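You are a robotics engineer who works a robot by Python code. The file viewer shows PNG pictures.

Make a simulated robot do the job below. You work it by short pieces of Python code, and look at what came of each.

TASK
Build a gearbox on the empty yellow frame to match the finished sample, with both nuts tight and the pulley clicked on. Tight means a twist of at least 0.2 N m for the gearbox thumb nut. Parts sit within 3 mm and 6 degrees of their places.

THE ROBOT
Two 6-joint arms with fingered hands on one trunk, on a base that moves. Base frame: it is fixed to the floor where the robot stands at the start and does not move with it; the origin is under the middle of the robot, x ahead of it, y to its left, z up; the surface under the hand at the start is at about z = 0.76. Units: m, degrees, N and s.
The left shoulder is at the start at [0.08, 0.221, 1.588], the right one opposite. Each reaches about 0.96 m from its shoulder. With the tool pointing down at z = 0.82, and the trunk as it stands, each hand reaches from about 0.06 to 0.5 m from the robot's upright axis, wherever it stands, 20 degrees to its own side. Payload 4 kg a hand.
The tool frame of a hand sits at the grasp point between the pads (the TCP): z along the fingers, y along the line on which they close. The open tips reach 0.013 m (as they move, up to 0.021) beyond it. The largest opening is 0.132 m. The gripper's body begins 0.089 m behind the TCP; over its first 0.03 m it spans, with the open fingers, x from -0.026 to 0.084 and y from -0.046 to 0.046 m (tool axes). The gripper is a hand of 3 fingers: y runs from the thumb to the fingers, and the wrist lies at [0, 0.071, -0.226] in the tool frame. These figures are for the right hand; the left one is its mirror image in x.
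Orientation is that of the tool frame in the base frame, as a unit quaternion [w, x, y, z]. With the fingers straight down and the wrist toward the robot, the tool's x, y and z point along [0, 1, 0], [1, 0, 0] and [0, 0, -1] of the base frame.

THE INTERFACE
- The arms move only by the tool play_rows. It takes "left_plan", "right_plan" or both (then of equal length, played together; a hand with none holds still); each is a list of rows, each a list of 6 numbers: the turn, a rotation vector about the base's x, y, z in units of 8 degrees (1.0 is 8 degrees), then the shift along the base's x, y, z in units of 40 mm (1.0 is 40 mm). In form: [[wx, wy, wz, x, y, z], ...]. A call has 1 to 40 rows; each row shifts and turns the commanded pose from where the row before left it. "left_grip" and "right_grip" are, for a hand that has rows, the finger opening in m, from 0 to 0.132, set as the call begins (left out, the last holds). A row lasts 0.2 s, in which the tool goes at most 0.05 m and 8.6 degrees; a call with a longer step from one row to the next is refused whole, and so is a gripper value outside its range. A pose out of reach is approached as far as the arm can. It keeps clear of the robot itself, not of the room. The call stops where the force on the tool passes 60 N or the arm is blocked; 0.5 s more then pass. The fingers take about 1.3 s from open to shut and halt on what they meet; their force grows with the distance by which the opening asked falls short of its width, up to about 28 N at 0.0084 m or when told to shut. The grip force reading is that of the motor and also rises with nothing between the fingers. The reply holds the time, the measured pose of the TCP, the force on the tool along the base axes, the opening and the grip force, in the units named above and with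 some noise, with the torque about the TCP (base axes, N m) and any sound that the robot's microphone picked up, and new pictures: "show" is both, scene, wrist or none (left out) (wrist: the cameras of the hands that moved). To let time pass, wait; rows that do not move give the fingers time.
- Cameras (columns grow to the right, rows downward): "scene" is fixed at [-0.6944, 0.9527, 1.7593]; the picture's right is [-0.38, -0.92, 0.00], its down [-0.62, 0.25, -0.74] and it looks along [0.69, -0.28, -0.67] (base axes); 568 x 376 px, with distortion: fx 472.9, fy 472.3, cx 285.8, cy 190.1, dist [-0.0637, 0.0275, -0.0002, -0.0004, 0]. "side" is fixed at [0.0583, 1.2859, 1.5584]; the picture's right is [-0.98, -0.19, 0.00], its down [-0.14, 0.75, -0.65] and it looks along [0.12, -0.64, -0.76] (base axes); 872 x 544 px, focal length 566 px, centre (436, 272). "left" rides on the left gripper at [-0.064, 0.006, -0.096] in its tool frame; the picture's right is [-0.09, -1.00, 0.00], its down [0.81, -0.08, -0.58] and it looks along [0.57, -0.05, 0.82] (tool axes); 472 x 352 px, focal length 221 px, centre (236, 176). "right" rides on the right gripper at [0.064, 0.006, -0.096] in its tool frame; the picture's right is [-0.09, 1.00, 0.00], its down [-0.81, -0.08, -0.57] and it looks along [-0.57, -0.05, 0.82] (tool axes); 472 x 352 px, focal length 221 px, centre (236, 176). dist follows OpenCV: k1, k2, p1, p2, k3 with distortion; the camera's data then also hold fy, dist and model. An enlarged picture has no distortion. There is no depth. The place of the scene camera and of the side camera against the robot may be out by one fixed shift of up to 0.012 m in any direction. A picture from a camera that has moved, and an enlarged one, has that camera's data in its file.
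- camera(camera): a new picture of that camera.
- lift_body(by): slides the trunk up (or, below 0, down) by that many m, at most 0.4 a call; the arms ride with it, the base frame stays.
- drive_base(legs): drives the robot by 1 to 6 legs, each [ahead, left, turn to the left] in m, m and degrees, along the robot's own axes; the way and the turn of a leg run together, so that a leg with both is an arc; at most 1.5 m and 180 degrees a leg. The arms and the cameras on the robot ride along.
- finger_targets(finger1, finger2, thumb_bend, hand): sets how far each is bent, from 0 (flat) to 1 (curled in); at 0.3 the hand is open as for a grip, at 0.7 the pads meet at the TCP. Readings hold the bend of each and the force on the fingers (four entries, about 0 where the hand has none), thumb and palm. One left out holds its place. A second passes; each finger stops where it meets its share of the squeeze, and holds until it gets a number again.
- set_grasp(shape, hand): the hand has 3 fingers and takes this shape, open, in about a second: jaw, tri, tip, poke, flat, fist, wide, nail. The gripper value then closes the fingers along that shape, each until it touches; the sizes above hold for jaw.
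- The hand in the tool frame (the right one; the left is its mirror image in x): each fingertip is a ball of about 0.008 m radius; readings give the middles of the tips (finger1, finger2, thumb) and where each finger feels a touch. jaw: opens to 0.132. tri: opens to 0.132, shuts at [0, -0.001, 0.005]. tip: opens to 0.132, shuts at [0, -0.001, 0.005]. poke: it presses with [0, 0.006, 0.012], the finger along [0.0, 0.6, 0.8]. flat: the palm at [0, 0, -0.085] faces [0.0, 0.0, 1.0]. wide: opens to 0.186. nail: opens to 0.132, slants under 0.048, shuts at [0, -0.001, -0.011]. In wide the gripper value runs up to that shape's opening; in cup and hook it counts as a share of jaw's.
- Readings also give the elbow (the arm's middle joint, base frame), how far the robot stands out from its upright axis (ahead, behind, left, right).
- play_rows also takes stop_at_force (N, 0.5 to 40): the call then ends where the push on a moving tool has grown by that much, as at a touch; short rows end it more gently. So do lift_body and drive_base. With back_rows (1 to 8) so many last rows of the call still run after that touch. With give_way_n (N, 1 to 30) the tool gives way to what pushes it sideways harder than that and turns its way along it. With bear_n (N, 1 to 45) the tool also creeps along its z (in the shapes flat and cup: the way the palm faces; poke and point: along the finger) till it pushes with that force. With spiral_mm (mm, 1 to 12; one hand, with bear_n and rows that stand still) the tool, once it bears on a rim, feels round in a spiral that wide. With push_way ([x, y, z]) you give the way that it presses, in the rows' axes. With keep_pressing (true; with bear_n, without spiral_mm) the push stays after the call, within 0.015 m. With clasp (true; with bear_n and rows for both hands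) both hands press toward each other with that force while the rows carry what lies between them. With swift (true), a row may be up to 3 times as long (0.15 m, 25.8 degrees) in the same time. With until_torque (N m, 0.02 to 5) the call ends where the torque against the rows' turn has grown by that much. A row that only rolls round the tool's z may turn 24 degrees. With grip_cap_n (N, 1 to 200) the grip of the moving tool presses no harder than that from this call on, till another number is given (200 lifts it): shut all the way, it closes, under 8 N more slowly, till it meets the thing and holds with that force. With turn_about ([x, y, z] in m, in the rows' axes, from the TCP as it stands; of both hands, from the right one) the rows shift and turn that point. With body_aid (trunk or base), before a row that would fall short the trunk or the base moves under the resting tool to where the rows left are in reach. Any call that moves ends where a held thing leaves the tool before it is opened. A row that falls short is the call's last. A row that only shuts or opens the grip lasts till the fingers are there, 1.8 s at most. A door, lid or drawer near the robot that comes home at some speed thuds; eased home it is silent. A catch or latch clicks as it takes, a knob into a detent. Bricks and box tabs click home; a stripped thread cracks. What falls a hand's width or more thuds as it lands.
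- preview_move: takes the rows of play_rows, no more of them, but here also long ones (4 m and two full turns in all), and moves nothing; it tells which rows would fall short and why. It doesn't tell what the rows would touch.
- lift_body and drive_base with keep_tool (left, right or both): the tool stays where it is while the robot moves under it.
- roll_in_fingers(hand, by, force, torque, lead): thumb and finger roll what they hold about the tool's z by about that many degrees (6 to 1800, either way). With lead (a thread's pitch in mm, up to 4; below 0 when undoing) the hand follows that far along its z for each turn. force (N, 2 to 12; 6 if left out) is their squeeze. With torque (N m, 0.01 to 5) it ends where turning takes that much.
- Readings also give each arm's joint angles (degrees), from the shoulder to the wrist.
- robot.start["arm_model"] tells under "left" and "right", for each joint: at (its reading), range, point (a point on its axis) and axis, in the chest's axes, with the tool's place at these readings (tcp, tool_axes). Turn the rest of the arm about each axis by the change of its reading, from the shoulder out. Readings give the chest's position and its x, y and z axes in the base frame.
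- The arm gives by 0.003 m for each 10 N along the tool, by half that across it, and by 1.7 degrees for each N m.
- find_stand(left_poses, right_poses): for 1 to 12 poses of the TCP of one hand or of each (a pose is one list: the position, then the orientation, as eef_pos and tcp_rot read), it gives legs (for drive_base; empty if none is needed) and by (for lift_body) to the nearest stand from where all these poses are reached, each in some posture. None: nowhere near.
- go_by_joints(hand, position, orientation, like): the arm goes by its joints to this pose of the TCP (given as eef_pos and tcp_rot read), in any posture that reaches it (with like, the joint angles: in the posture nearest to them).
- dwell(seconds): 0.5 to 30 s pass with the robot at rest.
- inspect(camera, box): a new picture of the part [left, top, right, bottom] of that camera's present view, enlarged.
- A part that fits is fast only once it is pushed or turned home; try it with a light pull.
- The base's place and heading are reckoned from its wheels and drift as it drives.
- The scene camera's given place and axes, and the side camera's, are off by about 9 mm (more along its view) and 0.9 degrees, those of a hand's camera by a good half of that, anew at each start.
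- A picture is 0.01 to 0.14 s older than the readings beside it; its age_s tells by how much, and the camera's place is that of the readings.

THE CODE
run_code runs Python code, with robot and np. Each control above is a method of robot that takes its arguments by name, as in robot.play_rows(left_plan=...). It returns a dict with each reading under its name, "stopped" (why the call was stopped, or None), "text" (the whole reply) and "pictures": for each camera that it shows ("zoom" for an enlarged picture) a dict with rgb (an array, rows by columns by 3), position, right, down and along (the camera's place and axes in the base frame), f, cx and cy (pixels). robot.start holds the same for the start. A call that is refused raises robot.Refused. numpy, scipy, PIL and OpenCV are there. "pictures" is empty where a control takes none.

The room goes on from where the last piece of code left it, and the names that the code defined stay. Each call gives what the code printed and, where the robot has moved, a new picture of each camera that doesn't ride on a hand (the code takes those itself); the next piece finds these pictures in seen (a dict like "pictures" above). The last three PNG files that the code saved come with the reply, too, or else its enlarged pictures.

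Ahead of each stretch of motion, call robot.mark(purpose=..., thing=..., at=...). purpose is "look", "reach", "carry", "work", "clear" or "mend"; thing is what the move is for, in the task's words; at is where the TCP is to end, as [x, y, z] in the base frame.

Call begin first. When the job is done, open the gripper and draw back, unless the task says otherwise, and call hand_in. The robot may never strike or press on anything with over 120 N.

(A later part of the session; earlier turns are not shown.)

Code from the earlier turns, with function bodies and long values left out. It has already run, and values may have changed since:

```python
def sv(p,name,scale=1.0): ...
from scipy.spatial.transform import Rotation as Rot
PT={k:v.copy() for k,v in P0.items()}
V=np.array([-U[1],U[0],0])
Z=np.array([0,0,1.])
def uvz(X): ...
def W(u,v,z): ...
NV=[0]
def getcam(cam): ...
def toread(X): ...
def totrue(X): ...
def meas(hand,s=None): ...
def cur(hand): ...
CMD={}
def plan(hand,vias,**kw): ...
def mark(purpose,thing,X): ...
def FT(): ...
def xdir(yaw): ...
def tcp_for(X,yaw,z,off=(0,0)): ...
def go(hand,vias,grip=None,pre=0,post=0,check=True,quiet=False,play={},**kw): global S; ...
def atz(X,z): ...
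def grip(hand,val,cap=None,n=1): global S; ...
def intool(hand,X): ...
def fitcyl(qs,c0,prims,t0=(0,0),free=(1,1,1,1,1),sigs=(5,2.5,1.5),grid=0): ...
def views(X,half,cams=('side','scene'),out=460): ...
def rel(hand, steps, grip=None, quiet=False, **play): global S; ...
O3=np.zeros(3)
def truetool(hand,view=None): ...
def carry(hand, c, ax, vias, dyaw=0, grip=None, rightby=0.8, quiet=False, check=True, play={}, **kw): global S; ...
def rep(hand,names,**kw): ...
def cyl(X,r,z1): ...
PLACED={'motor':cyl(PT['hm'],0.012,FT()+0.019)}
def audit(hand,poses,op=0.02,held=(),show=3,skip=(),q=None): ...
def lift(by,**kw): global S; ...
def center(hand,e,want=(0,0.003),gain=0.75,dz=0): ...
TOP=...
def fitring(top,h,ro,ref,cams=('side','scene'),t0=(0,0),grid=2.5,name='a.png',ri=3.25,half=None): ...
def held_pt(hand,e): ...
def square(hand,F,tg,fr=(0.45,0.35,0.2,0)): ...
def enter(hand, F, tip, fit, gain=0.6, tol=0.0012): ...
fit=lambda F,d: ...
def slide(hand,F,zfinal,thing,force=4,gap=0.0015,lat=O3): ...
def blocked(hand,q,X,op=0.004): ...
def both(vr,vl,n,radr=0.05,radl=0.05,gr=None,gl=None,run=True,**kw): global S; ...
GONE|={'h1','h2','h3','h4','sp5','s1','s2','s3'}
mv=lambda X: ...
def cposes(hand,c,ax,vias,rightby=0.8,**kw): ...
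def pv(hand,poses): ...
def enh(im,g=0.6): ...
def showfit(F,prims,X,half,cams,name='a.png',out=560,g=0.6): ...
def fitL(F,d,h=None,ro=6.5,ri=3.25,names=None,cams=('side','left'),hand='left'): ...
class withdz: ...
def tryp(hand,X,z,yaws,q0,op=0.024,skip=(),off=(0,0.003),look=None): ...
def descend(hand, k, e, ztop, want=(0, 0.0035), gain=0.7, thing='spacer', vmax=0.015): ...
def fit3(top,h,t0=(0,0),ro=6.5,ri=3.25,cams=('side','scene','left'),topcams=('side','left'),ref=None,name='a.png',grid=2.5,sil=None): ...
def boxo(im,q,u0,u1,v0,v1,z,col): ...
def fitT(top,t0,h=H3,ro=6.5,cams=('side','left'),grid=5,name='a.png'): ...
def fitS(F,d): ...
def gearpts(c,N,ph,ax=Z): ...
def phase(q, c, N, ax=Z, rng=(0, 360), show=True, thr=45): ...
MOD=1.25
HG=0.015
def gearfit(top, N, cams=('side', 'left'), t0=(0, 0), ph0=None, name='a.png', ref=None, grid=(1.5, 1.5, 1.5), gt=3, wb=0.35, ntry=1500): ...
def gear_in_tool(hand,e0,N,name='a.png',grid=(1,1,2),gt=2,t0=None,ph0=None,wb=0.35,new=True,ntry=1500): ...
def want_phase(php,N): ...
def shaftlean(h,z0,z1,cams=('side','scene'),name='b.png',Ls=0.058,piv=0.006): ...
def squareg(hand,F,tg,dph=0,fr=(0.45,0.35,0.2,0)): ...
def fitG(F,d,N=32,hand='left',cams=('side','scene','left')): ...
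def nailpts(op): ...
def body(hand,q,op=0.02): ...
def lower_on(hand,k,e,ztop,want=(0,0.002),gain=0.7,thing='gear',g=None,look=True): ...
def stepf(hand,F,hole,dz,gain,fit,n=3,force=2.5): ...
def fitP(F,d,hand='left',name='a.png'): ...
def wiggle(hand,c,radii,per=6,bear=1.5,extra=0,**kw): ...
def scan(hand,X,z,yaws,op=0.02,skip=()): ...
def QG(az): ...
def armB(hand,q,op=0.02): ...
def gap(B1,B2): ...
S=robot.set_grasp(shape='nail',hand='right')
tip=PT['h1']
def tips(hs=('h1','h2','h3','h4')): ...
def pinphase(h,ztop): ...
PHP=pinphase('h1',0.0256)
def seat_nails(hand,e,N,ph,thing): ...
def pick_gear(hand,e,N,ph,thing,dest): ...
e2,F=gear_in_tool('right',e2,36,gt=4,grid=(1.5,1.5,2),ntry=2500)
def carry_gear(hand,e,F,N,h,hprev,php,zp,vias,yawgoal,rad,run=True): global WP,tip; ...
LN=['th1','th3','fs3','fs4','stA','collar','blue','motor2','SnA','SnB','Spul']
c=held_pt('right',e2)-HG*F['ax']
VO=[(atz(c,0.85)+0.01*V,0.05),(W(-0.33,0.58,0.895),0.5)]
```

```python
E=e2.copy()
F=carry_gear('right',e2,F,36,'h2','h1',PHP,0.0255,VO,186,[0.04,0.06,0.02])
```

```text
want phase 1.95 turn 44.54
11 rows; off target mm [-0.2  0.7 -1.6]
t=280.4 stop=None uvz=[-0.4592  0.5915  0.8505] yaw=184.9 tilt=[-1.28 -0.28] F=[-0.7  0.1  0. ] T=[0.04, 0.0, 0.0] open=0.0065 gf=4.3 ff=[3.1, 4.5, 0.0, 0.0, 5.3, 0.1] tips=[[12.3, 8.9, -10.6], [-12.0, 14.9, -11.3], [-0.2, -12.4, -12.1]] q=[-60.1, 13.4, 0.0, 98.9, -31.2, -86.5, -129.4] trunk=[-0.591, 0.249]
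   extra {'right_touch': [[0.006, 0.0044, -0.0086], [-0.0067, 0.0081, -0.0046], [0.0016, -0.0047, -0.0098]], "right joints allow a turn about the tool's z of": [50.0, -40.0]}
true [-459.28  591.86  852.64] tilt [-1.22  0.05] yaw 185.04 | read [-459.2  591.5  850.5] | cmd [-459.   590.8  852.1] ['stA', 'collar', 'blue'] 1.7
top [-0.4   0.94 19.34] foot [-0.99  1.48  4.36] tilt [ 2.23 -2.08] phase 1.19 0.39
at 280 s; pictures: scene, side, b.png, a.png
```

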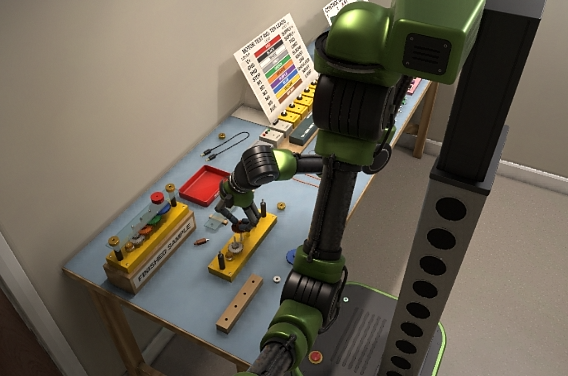

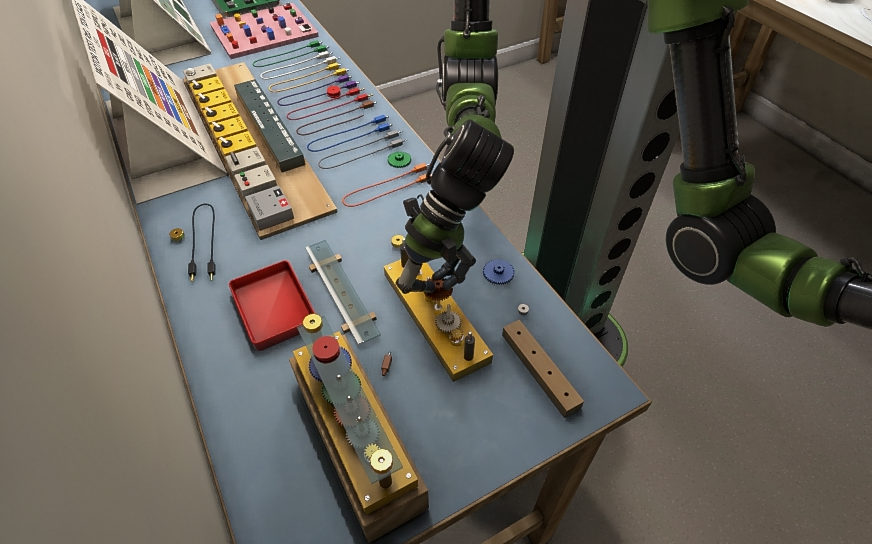

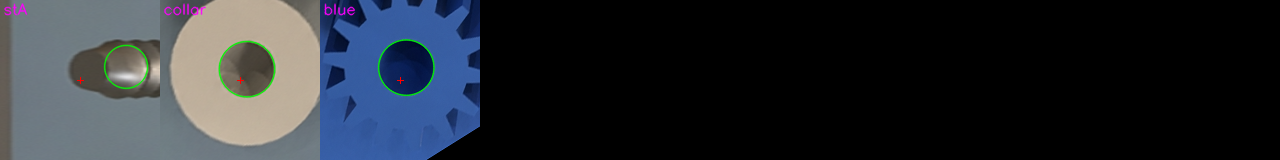

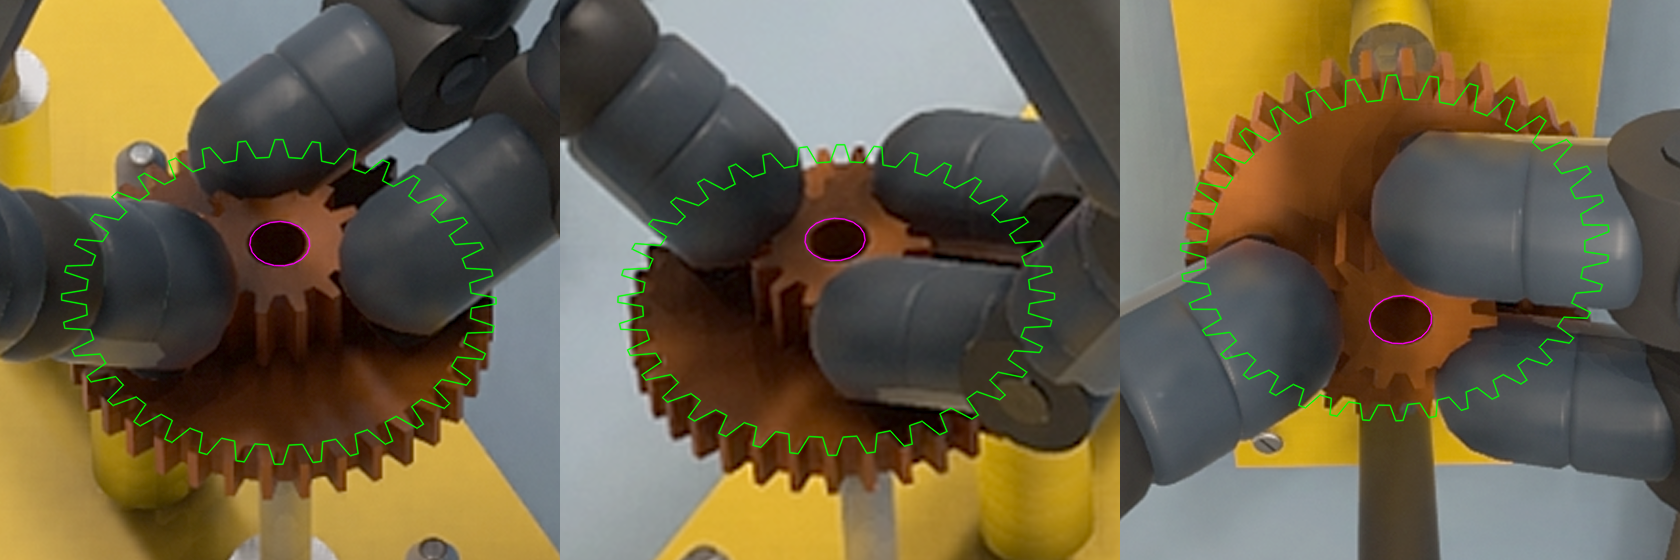

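```python
def fitG2(F,d,N,hand='right',wide=False,onshaft=False):
    global E
    getcam(hand); NV[0]+=1; p,Rt=truetool(hand)
    import io,contextlib
    with contextlib.redirect_stdout(io.StringIO()):
        G=gearfit(p+Rt@E,N,(hand,),ref=p,grid=(1,1,1) if wide else (0.5,0.5,0.5),gt=3 if wide else 1.2,t0=F['tilt'],ph0=None if wide else F['ph'],ntry=2000 if wide else 500,name='b.png',wb=0.15 if onshaft else 0.35)
    E=Rt.T@(G['top']-p); qs=views(F['top']+d,0.009,('side','scene'),out=330)
    B=fitcyl(qs,F['top']+d,[('front',0,3.25)] if onshaft else [('circ',0,3.25)],t0=G['tilt'],free=(1,1,1,0,0),sigs=(4,2),grid=2.0); sv(np.hstack(B['ims']),'a.png')
    F=dict(top=B['c'],c=B['c']-HG*G['ax'],ax=G['ax'],tilt=G['tilt'],ph=G['ph'])
    print('top',(uvz(F['top']-tip)*1000).round(2),'foot',(uvz(F['c']-tip)*1000).round(2),'tilt',F['tilt'].round(2),'phase',round(F['ph'],2),'scores',round(G['score'],2),round(B['score'],2),'in tool',(E*1000).round(1),'hand-fixed',(uvz(G['top']-B['c'])*1000).round(1)); return F
F['tilt']=np.zeros(2); F=fitG2(F,O3,36,wide=True)
```

```text
top [ 0.35  0.85 18.46] foot [0.12 0.8  3.46] tilt [0.88 0.22] phase -1.75 scores 0.58 0.68 in tool [ -1.2   2.9 -11.8] hand-fixed [ 0.5  1.1 -0.5]
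at 280 s; pictures: b.png, a.png
```

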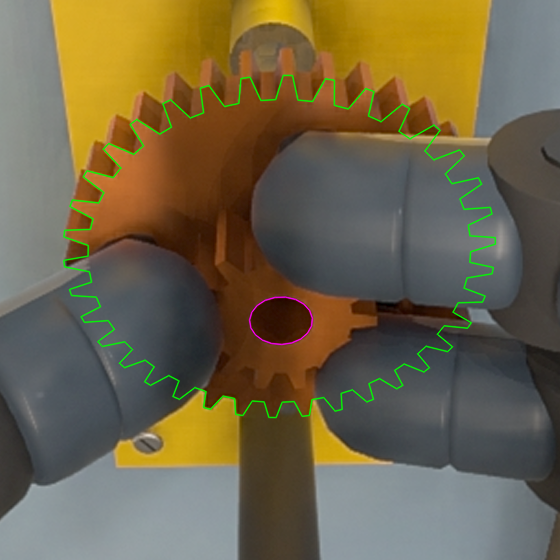

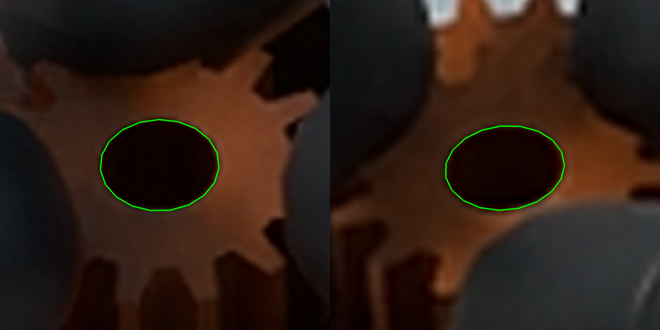

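```python
def down_to_mesh(hand,F,N,h,zmesh,thing):
    # from on-the-tip to 2 mm over the pinion it must mesh with; straightens the shaft and sets the phase
    global tip
    tg=atz(PT[h],FT()+zmesh+0.002); dph=(WP-F['ph']+180/N)%(360/N)-180/N; dz=F['c'][2]-tg[2]; n=max(3,int(np.ceil(dz/0.005)))
    p=totrue(CMD[hand][0]); w=np.cross(F['ax'],Z)*0.8+np.radians(dph)*Z; d=tg+Rot.from_rotvec(w).apply(p-F['c'])-p+dz*Z
    mark('carry',thing,p-dz*Z); old=CMD[hand]
    rel(hand,[((d/2)*(i<2)-dz/n*Z,(w/2)*(i<2)) for i in range(n)],stop_at_force=4); tip=PT[h]
    return fitG2(dict(top=tg+HG*Z+(meas(hand)[0]-old[0]+dz*Z)*[0,0,1]*bool(S['stopped']),tilt=np.zeros(2),ph=WP),O3,N,hand,onshaft=True)
mark('carry','orange gear',cur('right')[:3]-0.04*Z)
F=stepf('right',F,tip,(F['c']-tip)[2]+0.004,0.6,lambda F,d:fitG2(F,d,36),n=3,force=3)
if (F['c']-tip)[2]<-0.0025 and not S['stopped']: F=down_to_mesh('right',F,36,'h2',0.0255,'orange gear')
```

```text
top [ 0.83  0.96 11.48] foot [ 0.5   1.1  -3.52] tilt [ 1.25 -0.53] phase -2.13 scores 0.59 0.69 in tool [ -1.2   2.9 -11.4] hand-fixed [ 0.1 -1.  -0.7]
   commanded [-0.07 -0.48 -7.46] error [0.55 0.59 0.48] F [0.2, 0.4, 0.0] ff [2.3, 3.8, 0.1, 0.1, 5.0, 0.0] None
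t=283.3 stop=None uvz=[-0.46    0.5899  0.8173] yaw=188.8 tilt=[-0.43 -0.64] F=[-0.5  0.2  0.2] T=[0.0, -0.03, 0.01] open=0.0053 gf=4.1 ff=[2.3, 4.0, 0.1, 0.0, 4.9, 0.1] tips=[[12.3, 8.9, -10.6], [-12.0, 14.9, -11.3], [-0.2, -12.4, -12.1]] q=[-60.0, 12.3, 0.0, 94.7, -29.9, -80.9, -130.5] trunk=[-0.591, 0.249]
   extra {'right_touch': [[0.0065, 0.0054, -0.0093], [-0.0068, 0.0081, -0.005], [-0.0005, -0.0049, -0.0103]], "right joints allow a turn about the tool's z of": [60.0, -30.0]}
top [-0.24 -0.82 42.82] foot [-0.36 -0.77 27.82] tilt [ 0.46 -0.22] phase 1.86 scores 0.31 0.48 in tool [ -1.3   3.  -11.2] hand-fixed [-1.6  0.1 -0.8]
at 283 s; pictures: scene, side, b.png, a.png
```

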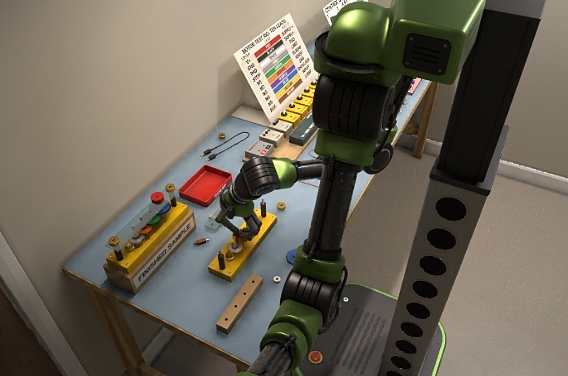

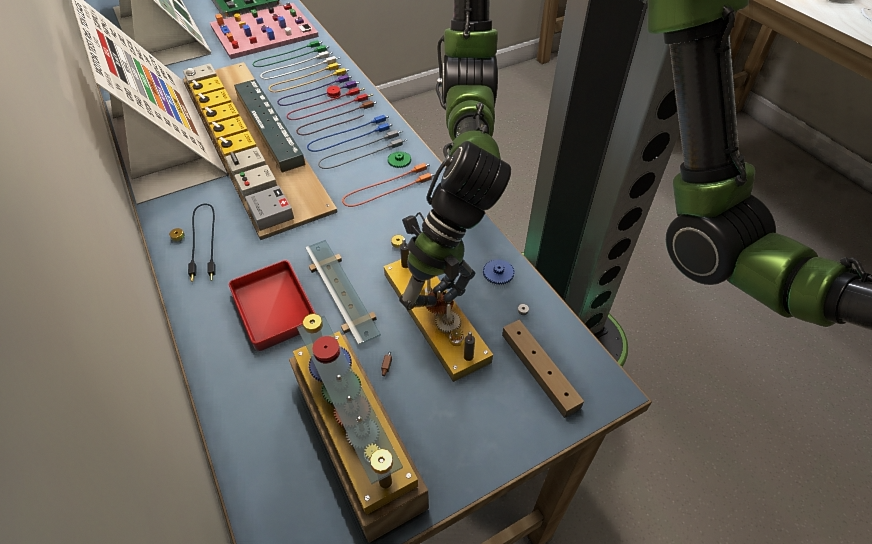

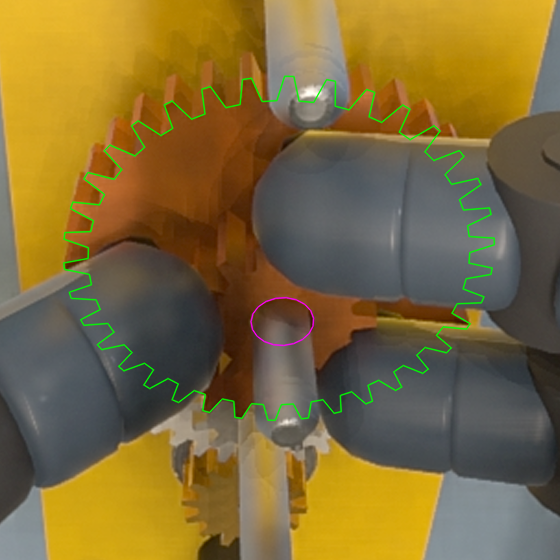

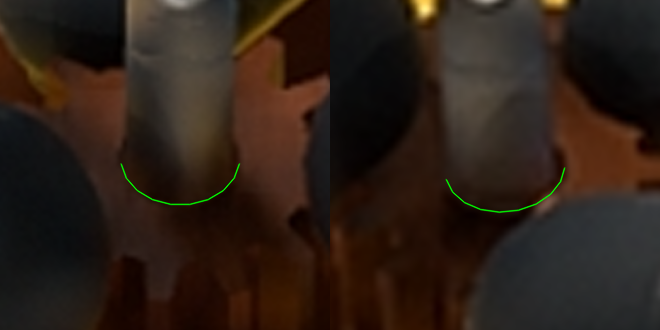

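```python
def into_mesh(hand,F,N,h,zseat):
    lat=(PT[h]-0.5*(F['c']+F['top']))*[1,1,0]*0.8; dz=F['c'][2]-(FT()+zseat+0.001); old=CMD[hand]
    rel(hand,[(lat-0.001*Z,O3)]+[(-(dz-0.001)/3*Z,O3)]*3,stop_at_force=3)
    d=lat+((meas(hand)[0]-old[0])*[0,0,1] if S['stopped'] else -dz*Z)
    return fitG2(F,d,N,hand,onshaft=True)
F=into_mesh('right',F,36,'h2',0.018)
```

```text
t=284.6 stop=None uvz=[-0.4608  0.5918  0.8082] yaw=188.8 tilt=[-0.43 -0.64] F=[-0.1 -0.2  0.2] T=[0.03, 0.01, -0.04] open=0.0053 gf=4.0 ff=[2.4, 3.9, 0.0, 0.0, 4.9, 0.0] tips=[[12.3, 8.9, -10.6], [-12.0, 14.9, -11.3], [-0.2, -12.4, -12.1]] q=[-59.9, 12.2, 0.0, 93.3, -30.0, -79.5, -129.8] trunk=[-0.591, 0.249]
   extra {'right_touch': [[0.0057, 0.0048, -0.0092], [-0.0068, 0.0079, -0.005], [0.0004, -0.0054, -0.01]], "right joints allow a turn about the tool's z of": [60.0, -30.0]}
top [-0.22  0.45 33.65] foot [-0.42  0.51 18.66] tilt [ 0.74 -0.21] phase 1.73 scores 0.31 0.49 in tool [ -1.3   2.9 -11.2] hand-fixed [-0.2 -1.5 -2. ]
at 285 s; pictures: scene, side, b.png, a.png
```

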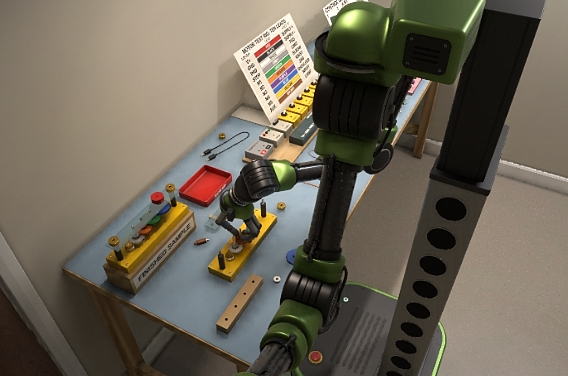

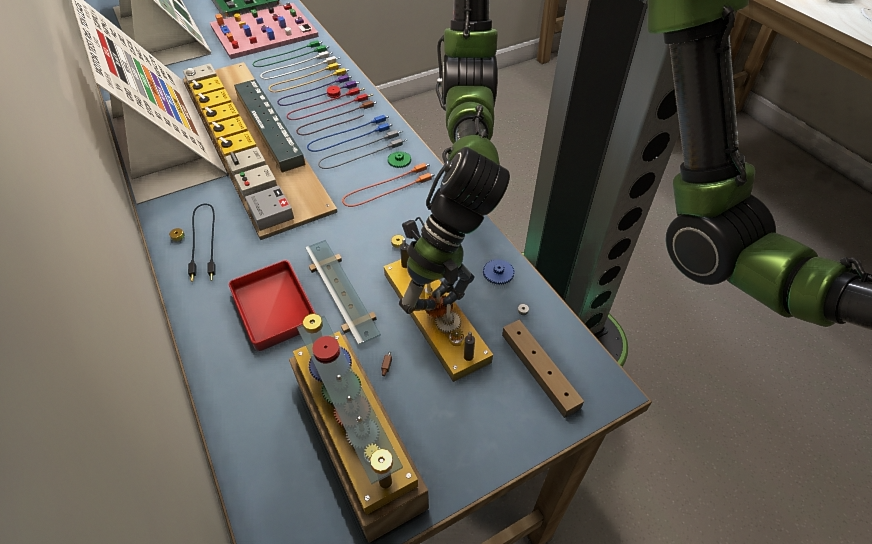

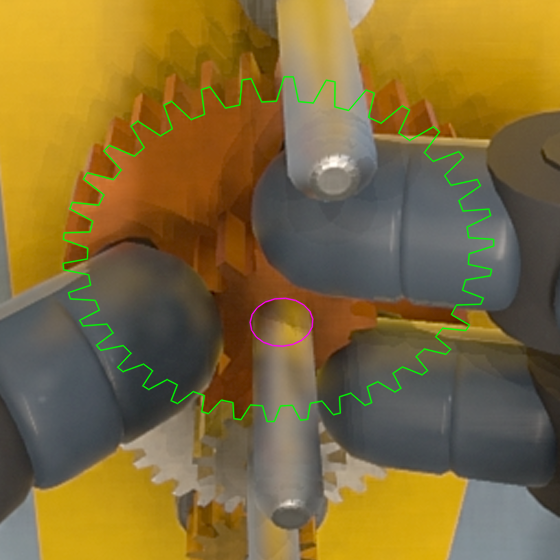

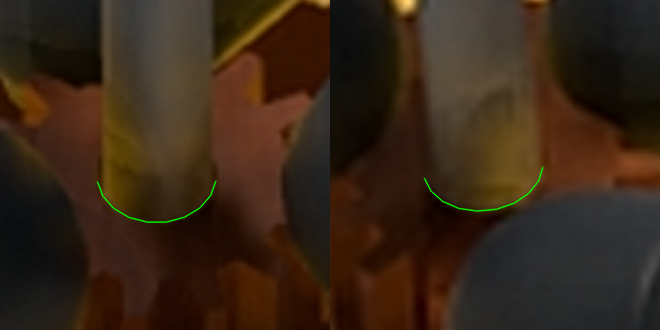

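```python
PLACED['go']=cyl(PT['h2'],0.024,FT()+0.024); PLACED['gop']=cyl(PT['h2'],0.01,FT()+0.033)
c0=cur('right'); YG=112
gg=tcp_for(PT['green'],YG,PT['green'][2]+0.012,(0,0.002))
VG=[(atz(c0[:3],0.89),c0[3]),(W(-0.30,0.60,0.895),160),(W(-0.11,0.585,0.86),130),(atz(gg,0.83),YG),(gg,YG)]
P=plan('right',VG,rad=[0.02,0.06,0.08,0.03],vmax=0.042); print(len(P),pv('right',P+[(P[-1][0]-0.026*Z,P[-1][1])])); q=audit('right',P,0.02,show=1,skip=('sh2','spc2','go','gop'))
```

```text
16 every row is in reach
0 [-0.461  0.591  0.829] [ -60   13    0   95  -29  -83 -131] dq 3 0.0 (11, 'sh3', 0)  other arm 175
1 [-0.461  0.591  0.871] [ -60   15    0  100  -29  -88 -135] dq 6 0.0 (33, 'sh3', 0)  other arm 159
2 [-0.431  0.592  0.891] [ -58   13    0  106  -31  -94 -134] dq 6 0.0 (40, 'sh4', 0)  other arm 166
3 [-0.39   0.595  0.892] [ -55   10    0  111  -33  -97 -131] dq 5 0.0 (35, 'sh4', 5)  other arm 186
4 [-0.349  0.597  0.893] [ -52    6    0  115  -35 -100 -129] dq 4 0.0 (41, 'sh4', 5)  other arm 208
5 [-0.307  0.598  0.892] [ -49    3    0  119  -37 -102 -127] dq 4 0.0 (43, 'stB', 5)  other arm 230
6 [-0.266  0.597  0.888] [ -45   -1    0  123  -38 -104 -125] dq 4 0.0 (60, 'stB', 5)  other arm 253
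7 [-0.226  0.594  0.881] [ -41   -5    0  126  -39 -104 -123] dq 4 0.0 (86, 'stB', 6)  other arm 279
8 [-0.185  0.591  0.874] [ -36   -8    0  128  -39 -104 -121] dq 5 0.0 (88, 'rig', 12)  other arm 307
9 [-0.145  0.582  0.866] [ -31  -12    0  130  -39 -103 -119] dq 5 0.0 (61, 'rig', 11)  other arm 333
10 [-0.11   0.563  0.857] [ -26  -17    0  132  -40 -102 -116] dq 5 0.0 (58, 'rig', 11)  other arm 353
11 [-0.083  0.534  0.848] [ -24  -23    0  135  -40 -102 -111] dq 6 0.0 (72, 'rig', 12)  other arm 364
12 [-0.063  0.498  0.84 ] [ -23  -29    0  138  -41 -101 -106] dq 6 0.0 (66, 'green', 0)  other arm 369
13 [-0.044  0.465  0.826] [-22 -36   0 138 -41 -99 -99] dq 6 0.0 (51, 'green', 10)  other arm 379
14 [-0.04   0.457  0.801] [-21 -37   0 135 -40 -96 -95] dq 4 0.0 (26, 'green', 10)  other arm 392
15 [-0.04   0.457  0.789] [-21 -37   0 133 -40 -94 -94] dq 2 0.0 (14, 'green', 10)  other arm 398
at 285 s; pictures: scene, side
```

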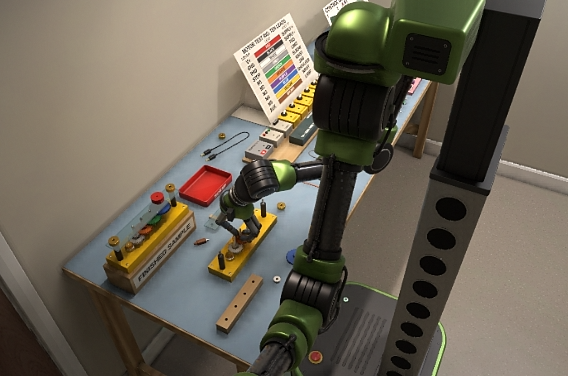

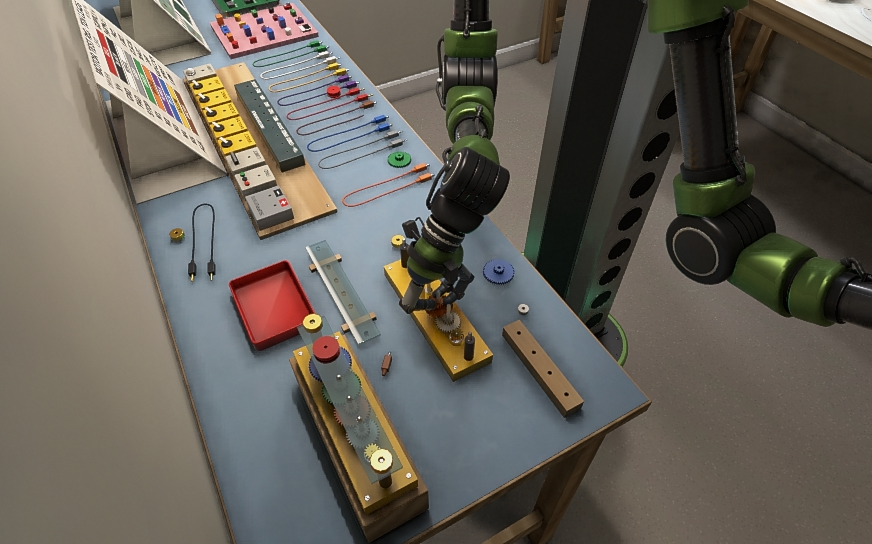

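```python
mark('clear','orange gear',atz(c0[:3],0.89))
grip('right',0.020)
mark('reach','green gear',gg)
go('right',VG,rad=[0.02,0.06,0.08,0.03],vmax=0.042,post=1)
tip=PT['h2']; Fo=gearfit(PT['h2']+0.033*Z,36,('side','scene'),grid=(0.6,0.6,1),gt=1,ntry=800,wb=0,name='d.png')
tips(); PHP=pinphase('h2',Fo['top'][2]-FT())
getcam('right'); e2,F=gear_in_tool('right',intool('right',PT['green']),40,gt=0.3,grid=(2,2,2),ph0=-2.88,ntry=1500,name='c.png')
from PIL import Image
sv(np.array(Image.open('d.png')),'a.png') if False else None
```

```text
t=285.8 stop=None uvz=[-0.461   0.5916  0.8083] yaw=188.8 tilt=[-0.43 -0.64] F=[-0.2 -0.1 -0.3] T=[-0.01, 0.02, 0.0] open=0.019 gf=0.0 ff=[0.0, 0.0, 0.0, 0.1, 0.0, 0.0] tips=[[12.1, 18.8, -9.6], [-12.6, 18.7, -11.1], [0.4, -19.0, -10.8]] q=[-59.9, 12.2, 0.0, 93.3, -30.0, -79.5, -129.8] trunk=[-0.591, 0.249]
   extra {'left_mean force': [0.0, 0.09, 0.0], 'right_mean force': [-0.02, 0.06, -0.02], "right joints allow a turn about the tool's z of": [60.0, -30.0]}
17 rows; off target mm [ 1.1 -0.  -0.3]
t=289.5 stop=None uvz=[-0.0387  0.4571  0.7884] yaw=112.2 tilt=[ 0.45 -0.07] F=[ 0.1 -0.3  0.3] T=[0.02, 0.02, 0.02] open=0.0189 gf=0.1 ff=[0.0, 0.0, 0.1, 0.1, 0.0, 0.0] tips=[[12.1, 18.8, -9.6], [-12.5, 17.6, -11.0], [0.4, -19.0, -10.8]] q=[-22.0, -37.6, 0.0, 133.1, -40.4, -94.4, -93.7] trunk=[-0.591, 0.249]
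   extra {"right joints allow a turn about the tool's z of": [30.0, -60.0]}
top [-0.73 -0.22 32.61] foot [-0.77 -0.25 17.61] tilt [0.13 0.09] phase 0.17 0.549
h1 [ 0.31 -1.14 57.96] 0.41
h2 [-1.2  -0.48 58.  ] 0.53
h3 [-0.31 -0.14 57.8 ] 0.62
h4 [ 0.14  0.88 74.1 ] 0.55
pinion h2 [[-11.56, 0.13], [-10.18, 0.06]] -11.34
top [ -2.1   -1.3  -12.69] foot [ -2.1   -1.32 -27.69] tilt [-0.    0.08] phase -2.8 0.951
   in tool [ 0.36  2.52 12.68] axis in tool [ 0.14 -0.37]
at 289 s; pictures: scene, side, d.png, b.png, c.png
```

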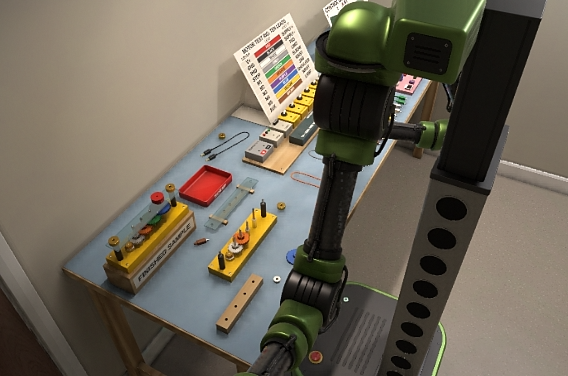

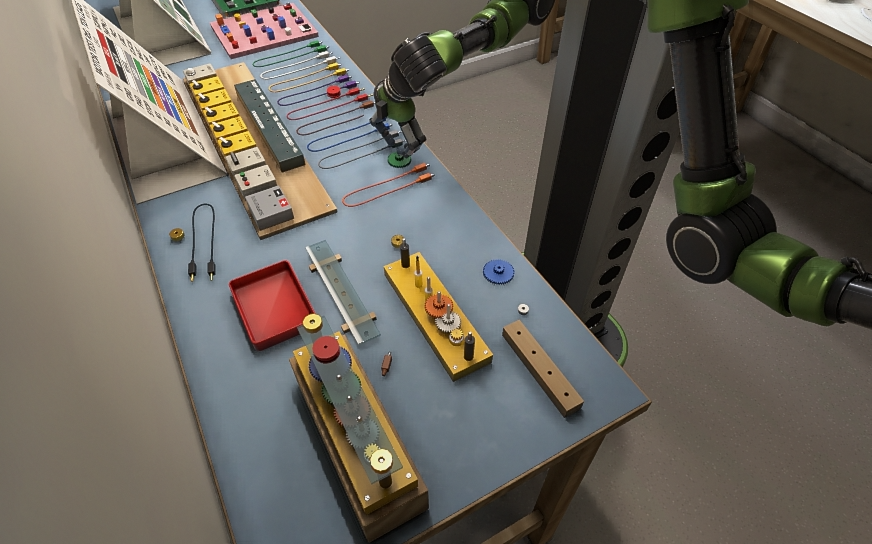

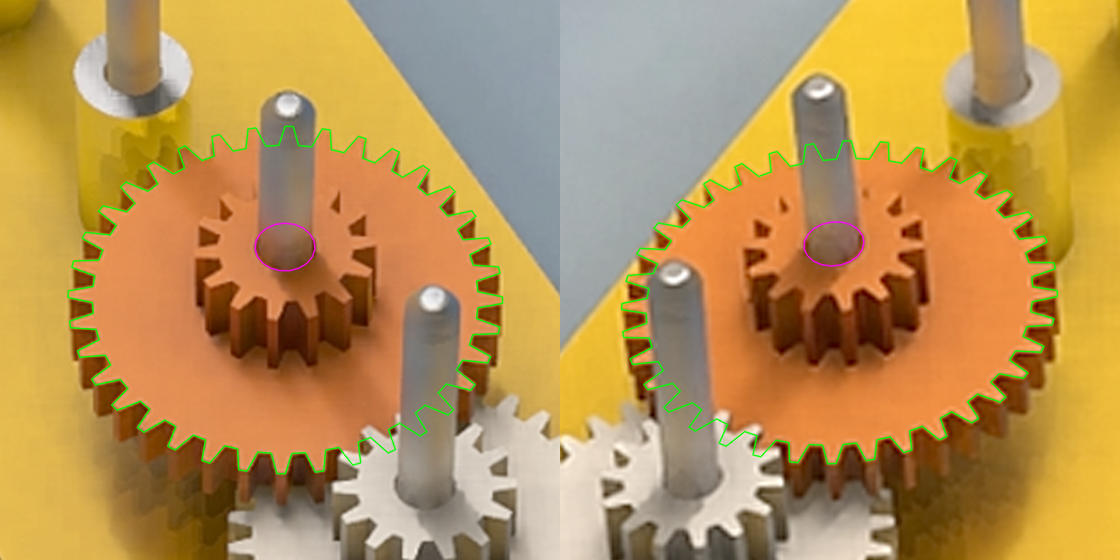

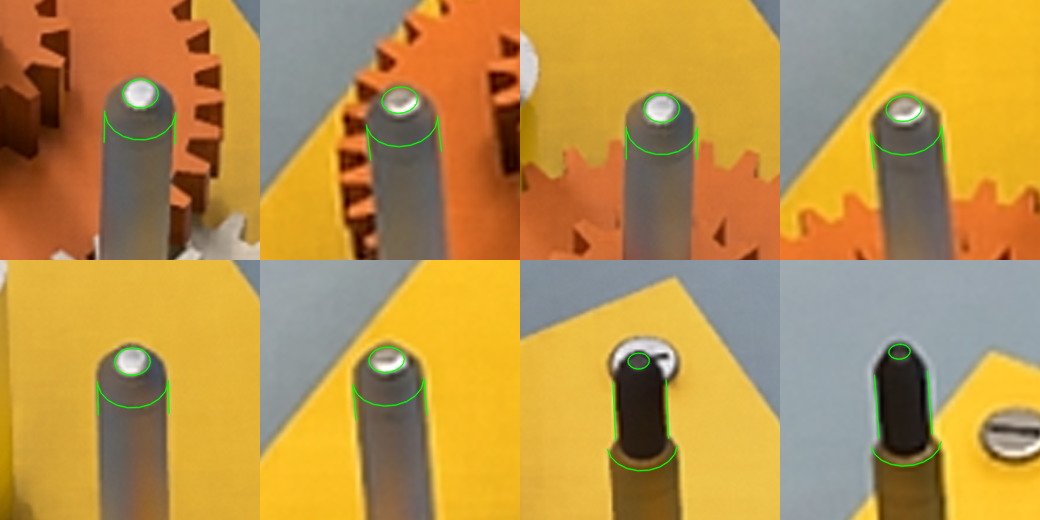

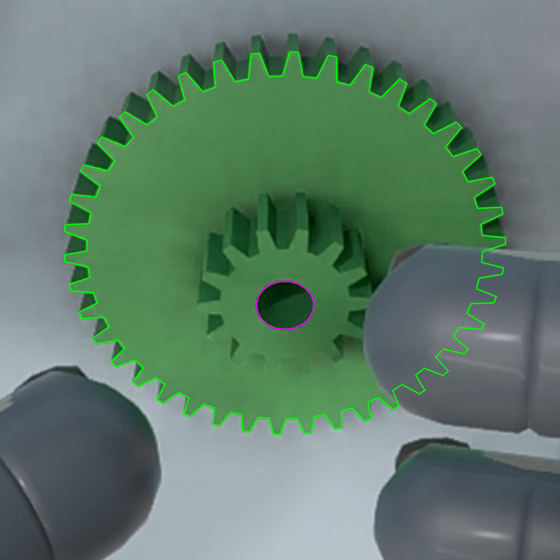

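```python
import inspect
e2,F=seat_nails('right',e2,40,F['ph'],'green gear')
```

```text
t=290.5 stop=None uvz=[-0.0403  0.4575  0.7661] yaw=112.2 tilt=[ 0.45 -0.07] F=[-0.2 -0.1  0.4] T=[-0.01, 0.03, 0.0] open=0.0189 gf=0.0 ff=[0.0, 0.1, 0.1, 0.0, 0.0, 0.0] tips=[[12.1, 18.8, -9.6], [-12.5, 17.6, -11.0], [0.4, -19.0, -10.8]] q=[-22.3, -37.5, 0.0, 129.3, -40.3, -91.8, -91.1] trunk=[-0.591, 0.249]
   extra {"right joints allow a turn about the tool's z of": [30.0, -60.0]}
top [-1.55 -0.82 10.08] foot [-1.47 -0.81 -4.92] tilt [-0.29 -0.06] phase -2.81 0.786
   in tool [  0.23   1.68 -10.09] axis in tool [ 0.28 -0.09]
at 291 s; pictures: scene, side, a.png
```

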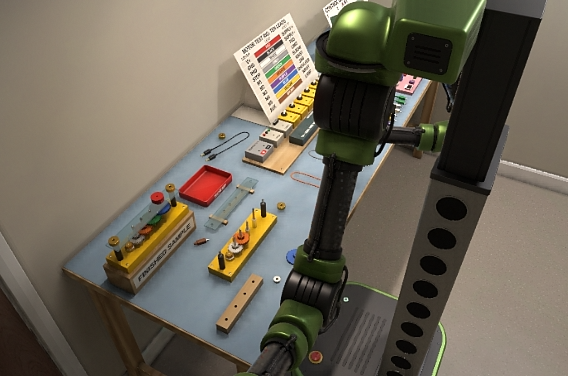

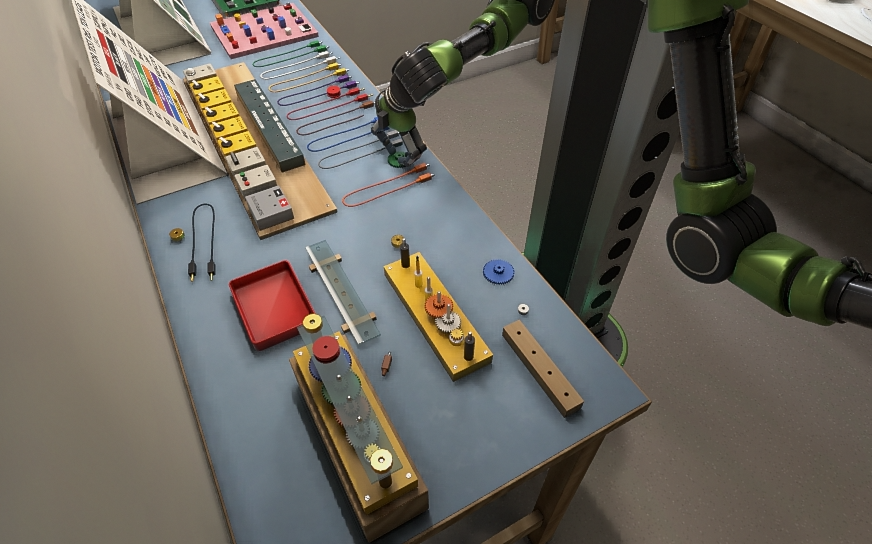

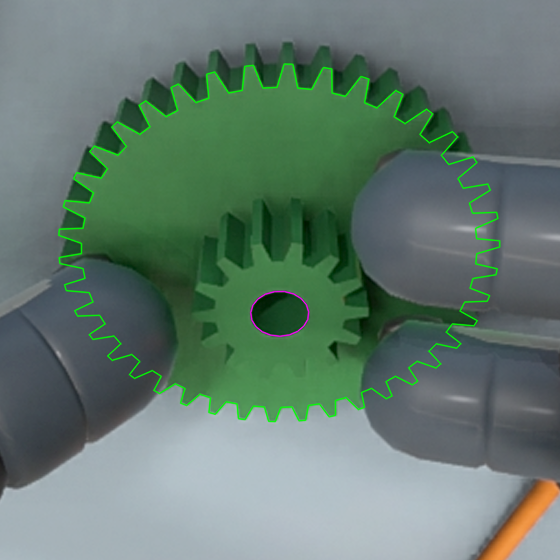

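```python
e2,F=pick_gear('right',e2,40,F['ph'],'green gear',TOP['h3'])
```

```text
t=291.8 stop=None uvz=[-0.0391  0.4576  0.7636] yaw=112.2 tilt=[ 0.45 -0.07] F=[-0.2 -1.4  2.4] T=[-0.05, -0.07, -0.02] open=0.0201 gf=0.1 ff=[0.0, 0.1, 0.0, 0.0, 2.2, 0.0] tips=[[12.1, 18.8, -9.6], [-12.5, 17.6, -11.0], [-0.3, -18.3, -12.5]] q=[-22.1, -37.5, 0.0, 128.9, -40.4, -91.4, -91.0] trunk=[-0.591, 0.249]
   extra {'left_mean force': [0.1, -0.07, 0.05], 'right_mean force': [0.03, -0.3, 2.0], 'right_touch': [None, None, [-0.002, -0.0176, -0.002]], "right joints allow a turn about the tool's z of": [30.0, -60.0]}
t=293.0 stop=None uvz=[-0.0401  0.4568  0.7633] yaw=112.2 tilt=[ 0.34 -0.05] F=[-0.6  0.7  0.6] T=[0.04, 0.01, -0.01] open=0.0075 gf=5.9 ff=[2.7, 3.3, 0.0, 0.0, 5.6, 0.0] tips=[[12.4, 12.4, -11.0], [-11.8, 11.8, -11.4], [-0.1, -11.7, -13.3]] q=[-22.2, -37.5, 0.0, 128.9, -40.3, -91.4, -90.9] trunk=[-0.591, 0.249]
   extra {'right_touch': [[0.0065, 0.0066, -0.0064], [-0.0073, 0.0066, -0.0046], [-0.0002, -0.0064, -0.0106]], "right joints allow a turn about the tool's z of": [30.0, -60.0]}
top [-2.17 -1.25 12.48] foot [-2.14 -1.29 -2.52] tilt [-0.12  0.18] phase -3.78 0.731
   in tool [  0.4   2.4 -12.5] axis in tool [ 0.11 -0.31]
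at 293 s; pictures: scene, side, a.png
```

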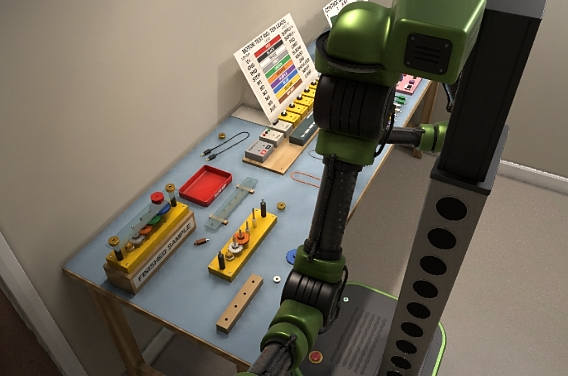

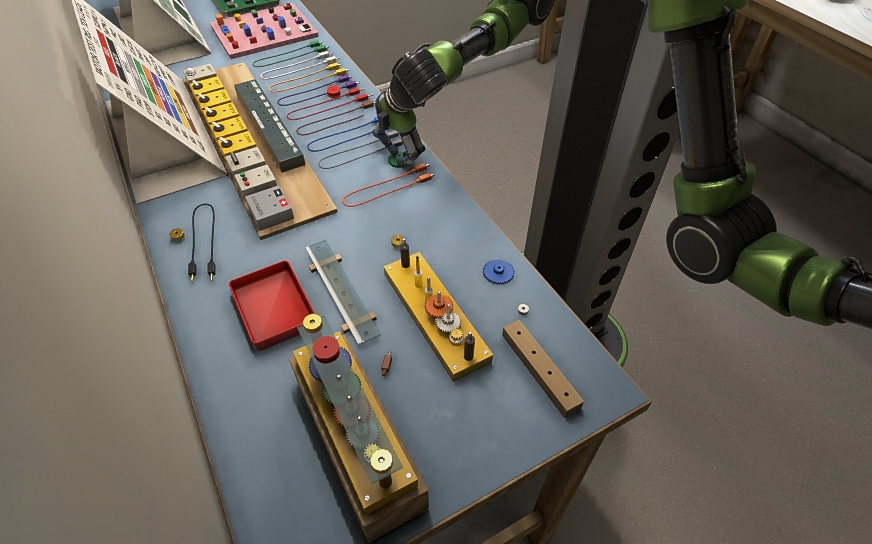

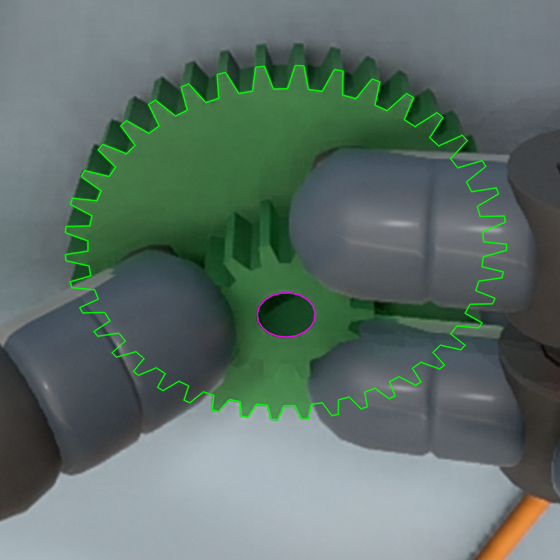

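```python
mark('carry','green gear',TOP['h3']); GONE.add('green')
rel('right',[(0.004*Z,O3),(0.008*Z,O3),(0.008*Z,O3),(0.006*Z,O3)])
e2,F=gear_in_tool('right',e2,40,gt=4,grid=(1.5,1.5,2),ntry=2500); E=e2.copy()
for rad in (0.03,):
    carry_gear('right',e2,F,40,'h3','h2',PHP,0.033,[(W(-0.045,0.48,0.83),0.0),(W(-0.11,0.585,0.86),0.3),(W(-0.30,0.60,0.895),0.85)],186,rad,run=False)
```

```text
t=294.3 stop=None uvz=[-0.0385  0.4554  0.7891] yaw=112.2 tilt=[ 0.55 -0.2 ] F=[ 0.1 -0.6  0.5] T=[-0.02, 0.01, 0.02] open=0.0074 gf=6.3 ff=[2.6, 3.1, 0.1, 0.0, 5.1, 0.1] tips=[[12.4, 12.4, -11.0], [-12.0, 12.4, -10.5], [-0.1, -11.7, -13.3]] q=[-22.2, -37.7, 0.0, 133.3, -40.5, -94.6, -93.6] trunk=[-0.591, 0.249]
   extra {'right_touch': [[0.007, 0.0068, -0.0061], [-0.007, 0.0067, -0.0046], [0.0014, -0.0058, -0.0099]], "right joints allow a turn about the tool's z of": [30.0, -60.0]}
top [-2.2  -1.27 12.28] foot [-1.79 -1.3  -2.72] tilt [-1.57  0.12] phase 4.34 0.692
   in tool [  0.44   2.44 -12.29] axis in tool [-0.25  1.05]
want phase 0.14 turn 76.79
16 every row is in reach
0 [-0.041  0.465  0.806] [-21 -35   0 135 -40 -97 -96] dq 3 0.0 (45, 'table', 10) (39, 'table', 13) other arm 390
1 [-0.049  0.489  0.832] [ -21  -31    0  137  -41 -100 -103] dq 6 0.0 (71, 'table', 10) (65, 'table', 13) other arm 379
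2 [-0.067  0.519  0.843] [ -22  -26    0  136  -40 -101 -109] dq 6 0.0 (83, 'table', 10) (77, 'table', 13) other arm 372
3 [-0.086  0.549  0.852] [ -23  -20    0  134  -39 -100 -115] dq 6 0.0 (65, 'rig', 12) (61, 'rig', 10) other arm 367
4 [-0.107  0.577  0.861] [ -24  -16    0  132  -37  -99 -121] dq 6 0.0 (54, 'rig', 11) (46, 'rig', 11) other arm 361
5 [-0.136  0.589  0.868] [ -28  -13    0  131  -36  -98 -125] dq 4 0.0 (60, 'rig', 11) (55, 'rig', 12) other arm 344
6 [-0.169  0.592  0.874] [ -32  -10    0  130  -35  -98 -127] dq 5 0.0 (83, 'rig', 12) (78, 'rig', 13) other arm 321
7 [-0.201  0.594  0.88 ] [ -36   -8    0  129  -34  -98 -130] dq 4 0.0 (111, 'stB', 7) (104, 'nutA', 6) other arm 299
8 [-0.234  0.597  0.886] [ -40   -5    0  127  -32  -97 -133] dq 4 0.0 (88, 'stB', 5) (81, 'stB', 7) other arm 279
9 [-0.267  0.6    0.892] [ -43   -2    0  125  -30  -96 -137] dq 3 0.0 (65, 'stB', 5) (56, 'stB', 7) other arm 260
10 [-0.303  0.601  0.895] [ -46    1    0  122  -28  -95 -140] dq 3 0.0 (49, 'stB', 5) (41, 'stB', 7) other arm 241
11 [-0.339  0.599  0.891] [ -50    4    0  118  -28  -94 -140] dq 4 0.0 (42, 'stB', 0) (37, 'sh4', 8) other arm 222
12 [-0.375  0.595  0.886] [ -53    7    0  113  -28  -92 -139] dq 5 0.0 (27, 'sh4', 5) (21, 'sh4', 8) other arm 204
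13 [-0.411  0.592  0.879] [ -56   10    0  108  -28  -90 -138] dq 5 0.0 (20, 'sh4', 0) (13, 'sh4', 0) other arm 184
14 [-0.427  0.591  0.862] [ -57   11    0  104  -28  -87 -137] dq 4 0.0 (15, 'sh4', 0) (6, 'sh4', 0) other arm 180
15 [-0.428  0.59   0.852] [ -57   11    0  103  -28  -86 -136] dq 2 0.0 (11, 'sh3', 10) (7, 'sh2', 8) other arm 183
at 294 s; pictures: scene, side, a.png
```

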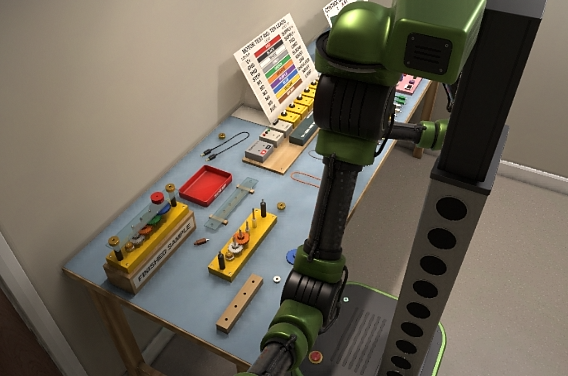

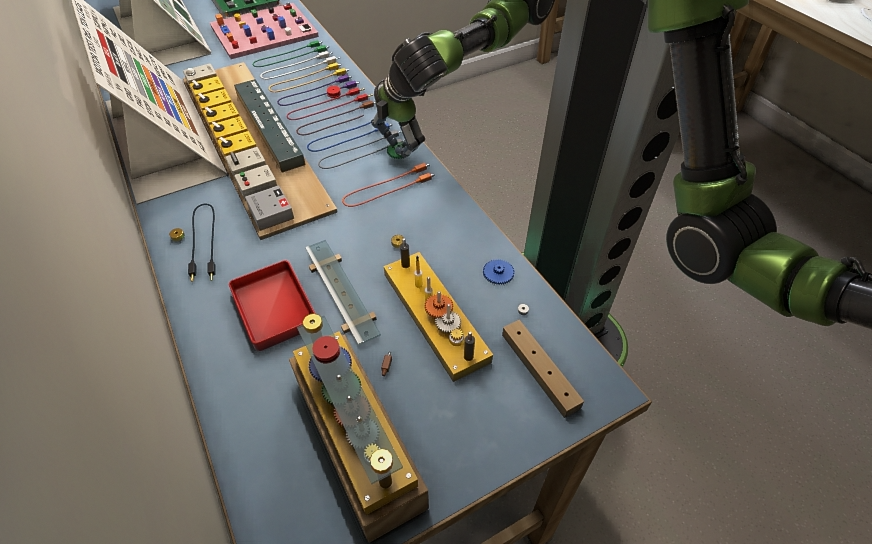

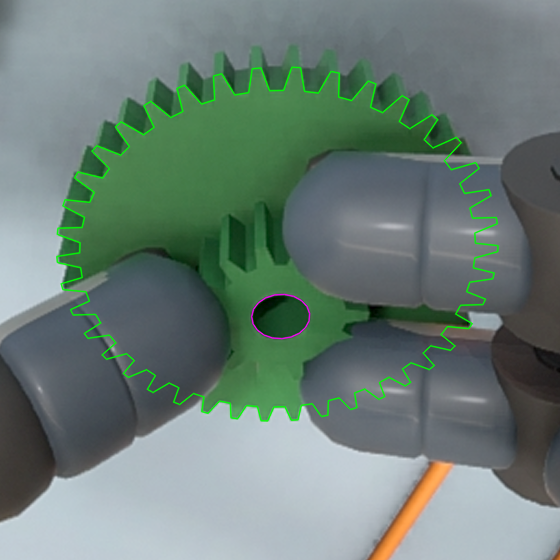

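```python
vias=[(W(-0.045,0.48,0.83),0.0),(W(-0.11,0.585,0.86),0.3),(W(-0.30,0.60,0.893),0.85),(atz(TOP['h3'],0.893),1.0)]
carry_gear('right',e2,F,40,'h3','h2',PHP,0.033,vias,186,0.02,run=False)
```

```text
want phase 0.14 turn 76.79
17 every row is in reach
0 [-0.041  0.465  0.805] [-21 -35   0 135 -40 -97 -96] dq 3 0.0 (45, 'table', 10) (39, 'table', 13) other arm 390
1 [-0.047  0.487  0.832] [ -20  -31    0  137  -41 -101 -103] dq 6 0.0 (72, 'table', 10) (66, 'table', 13) other arm 380
2 [-0.065  0.516  0.843] [ -22  -26    0  136  -40 -101 -109] dq 6 0.0 (82, 'table', 10) (76, 'table', 13) other arm 372
3 [-0.083  0.546  0.851] [ -23  -21    0  134  -39 -100 -115] dq 6 0.0 (67, 'rig', 12) (64, 'rig', 10) other arm 367
4 [-0.102  0.575  0.86 ] [ -23  -16    0  132  -37  -99 -121] dq 6 0.0 (54, 'rig', 11) (46, 'rig', 11) other arm 364
5 [-0.13   0.589  0.866] [ -27  -13    0  131  -36  -98 -124] dq 4 0.0 (57, 'rig', 11) (51, 'rig', 12) other arm 348
6 [-0.162  0.591  0.872] [ -32  -11    0  130  -35  -98 -127] dq 5 0.0 (78, 'rig', 11) (73, 'rig', 13) other arm 325
7 [-0.194  0.594  0.877] [ -36   -9    0  129  -34  -98 -129] dq 4 0.0 (104, 'rig', 12) (99, 'rig', 14) other arm 304
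8 [-0.226  0.596  0.883] [ -39   -6    0  127  -33  -97 -133] dq 4 0.0 (93, 'stB', 6) (87, 'stB', 7) other arm 284
9 [-0.258  0.599  0.888] [ -42   -3    0  125  -31  -96 -136] dq 3 0.0 (70, 'stB', 5) (61, 'stB', 7) other arm 265
10 [-0.291  0.601  0.894] [ -45    0    0  123  -29  -95 -139] dq 3 0.0 (52, 'stB', 5) (43, 'stB', 7) other arm 248
11 [-0.327  0.6    0.896] [ -49    3    0  120  -28  -95 -140] dq 3 0.0 (46, 'stB', 5) (40, 'stB', 7) other arm 227
12 [-0.362  0.597  0.896] [ -52    7    0  116  -28  -94 -140] dq 4 0.0 (39, 'sh4', 5) (31, 'sh4', 8) other arm 208
13 [-0.398  0.593  0.896] [ -55   10    0  111  -28  -93 -139] dq 4 0.0 (37, 'sh4', 0) (33, 'sh4', 1) other arm 188
14 [-0.428  0.59   0.885] [ -57   12    0  106  -27  -91 -138] dq 5 0.0 (33, 'sh4', 0) (23, 'sh4', 0) other arm 173
15 [-0.428  0.59   0.862] [ -57   11    0  104  -28  -87 -137] dq 3 0.0 (16, 'sh4', 0) (7, 'sh4', 0) other arm 180
16 [-0.428  0.59   0.852] [ -57   11    0  103  -28  -86 -136] dq 2 0.0 (11, 'sh3', 10) (7, 'sh2', 8) other arm 183
at 294 s; pictures: scene, side
```

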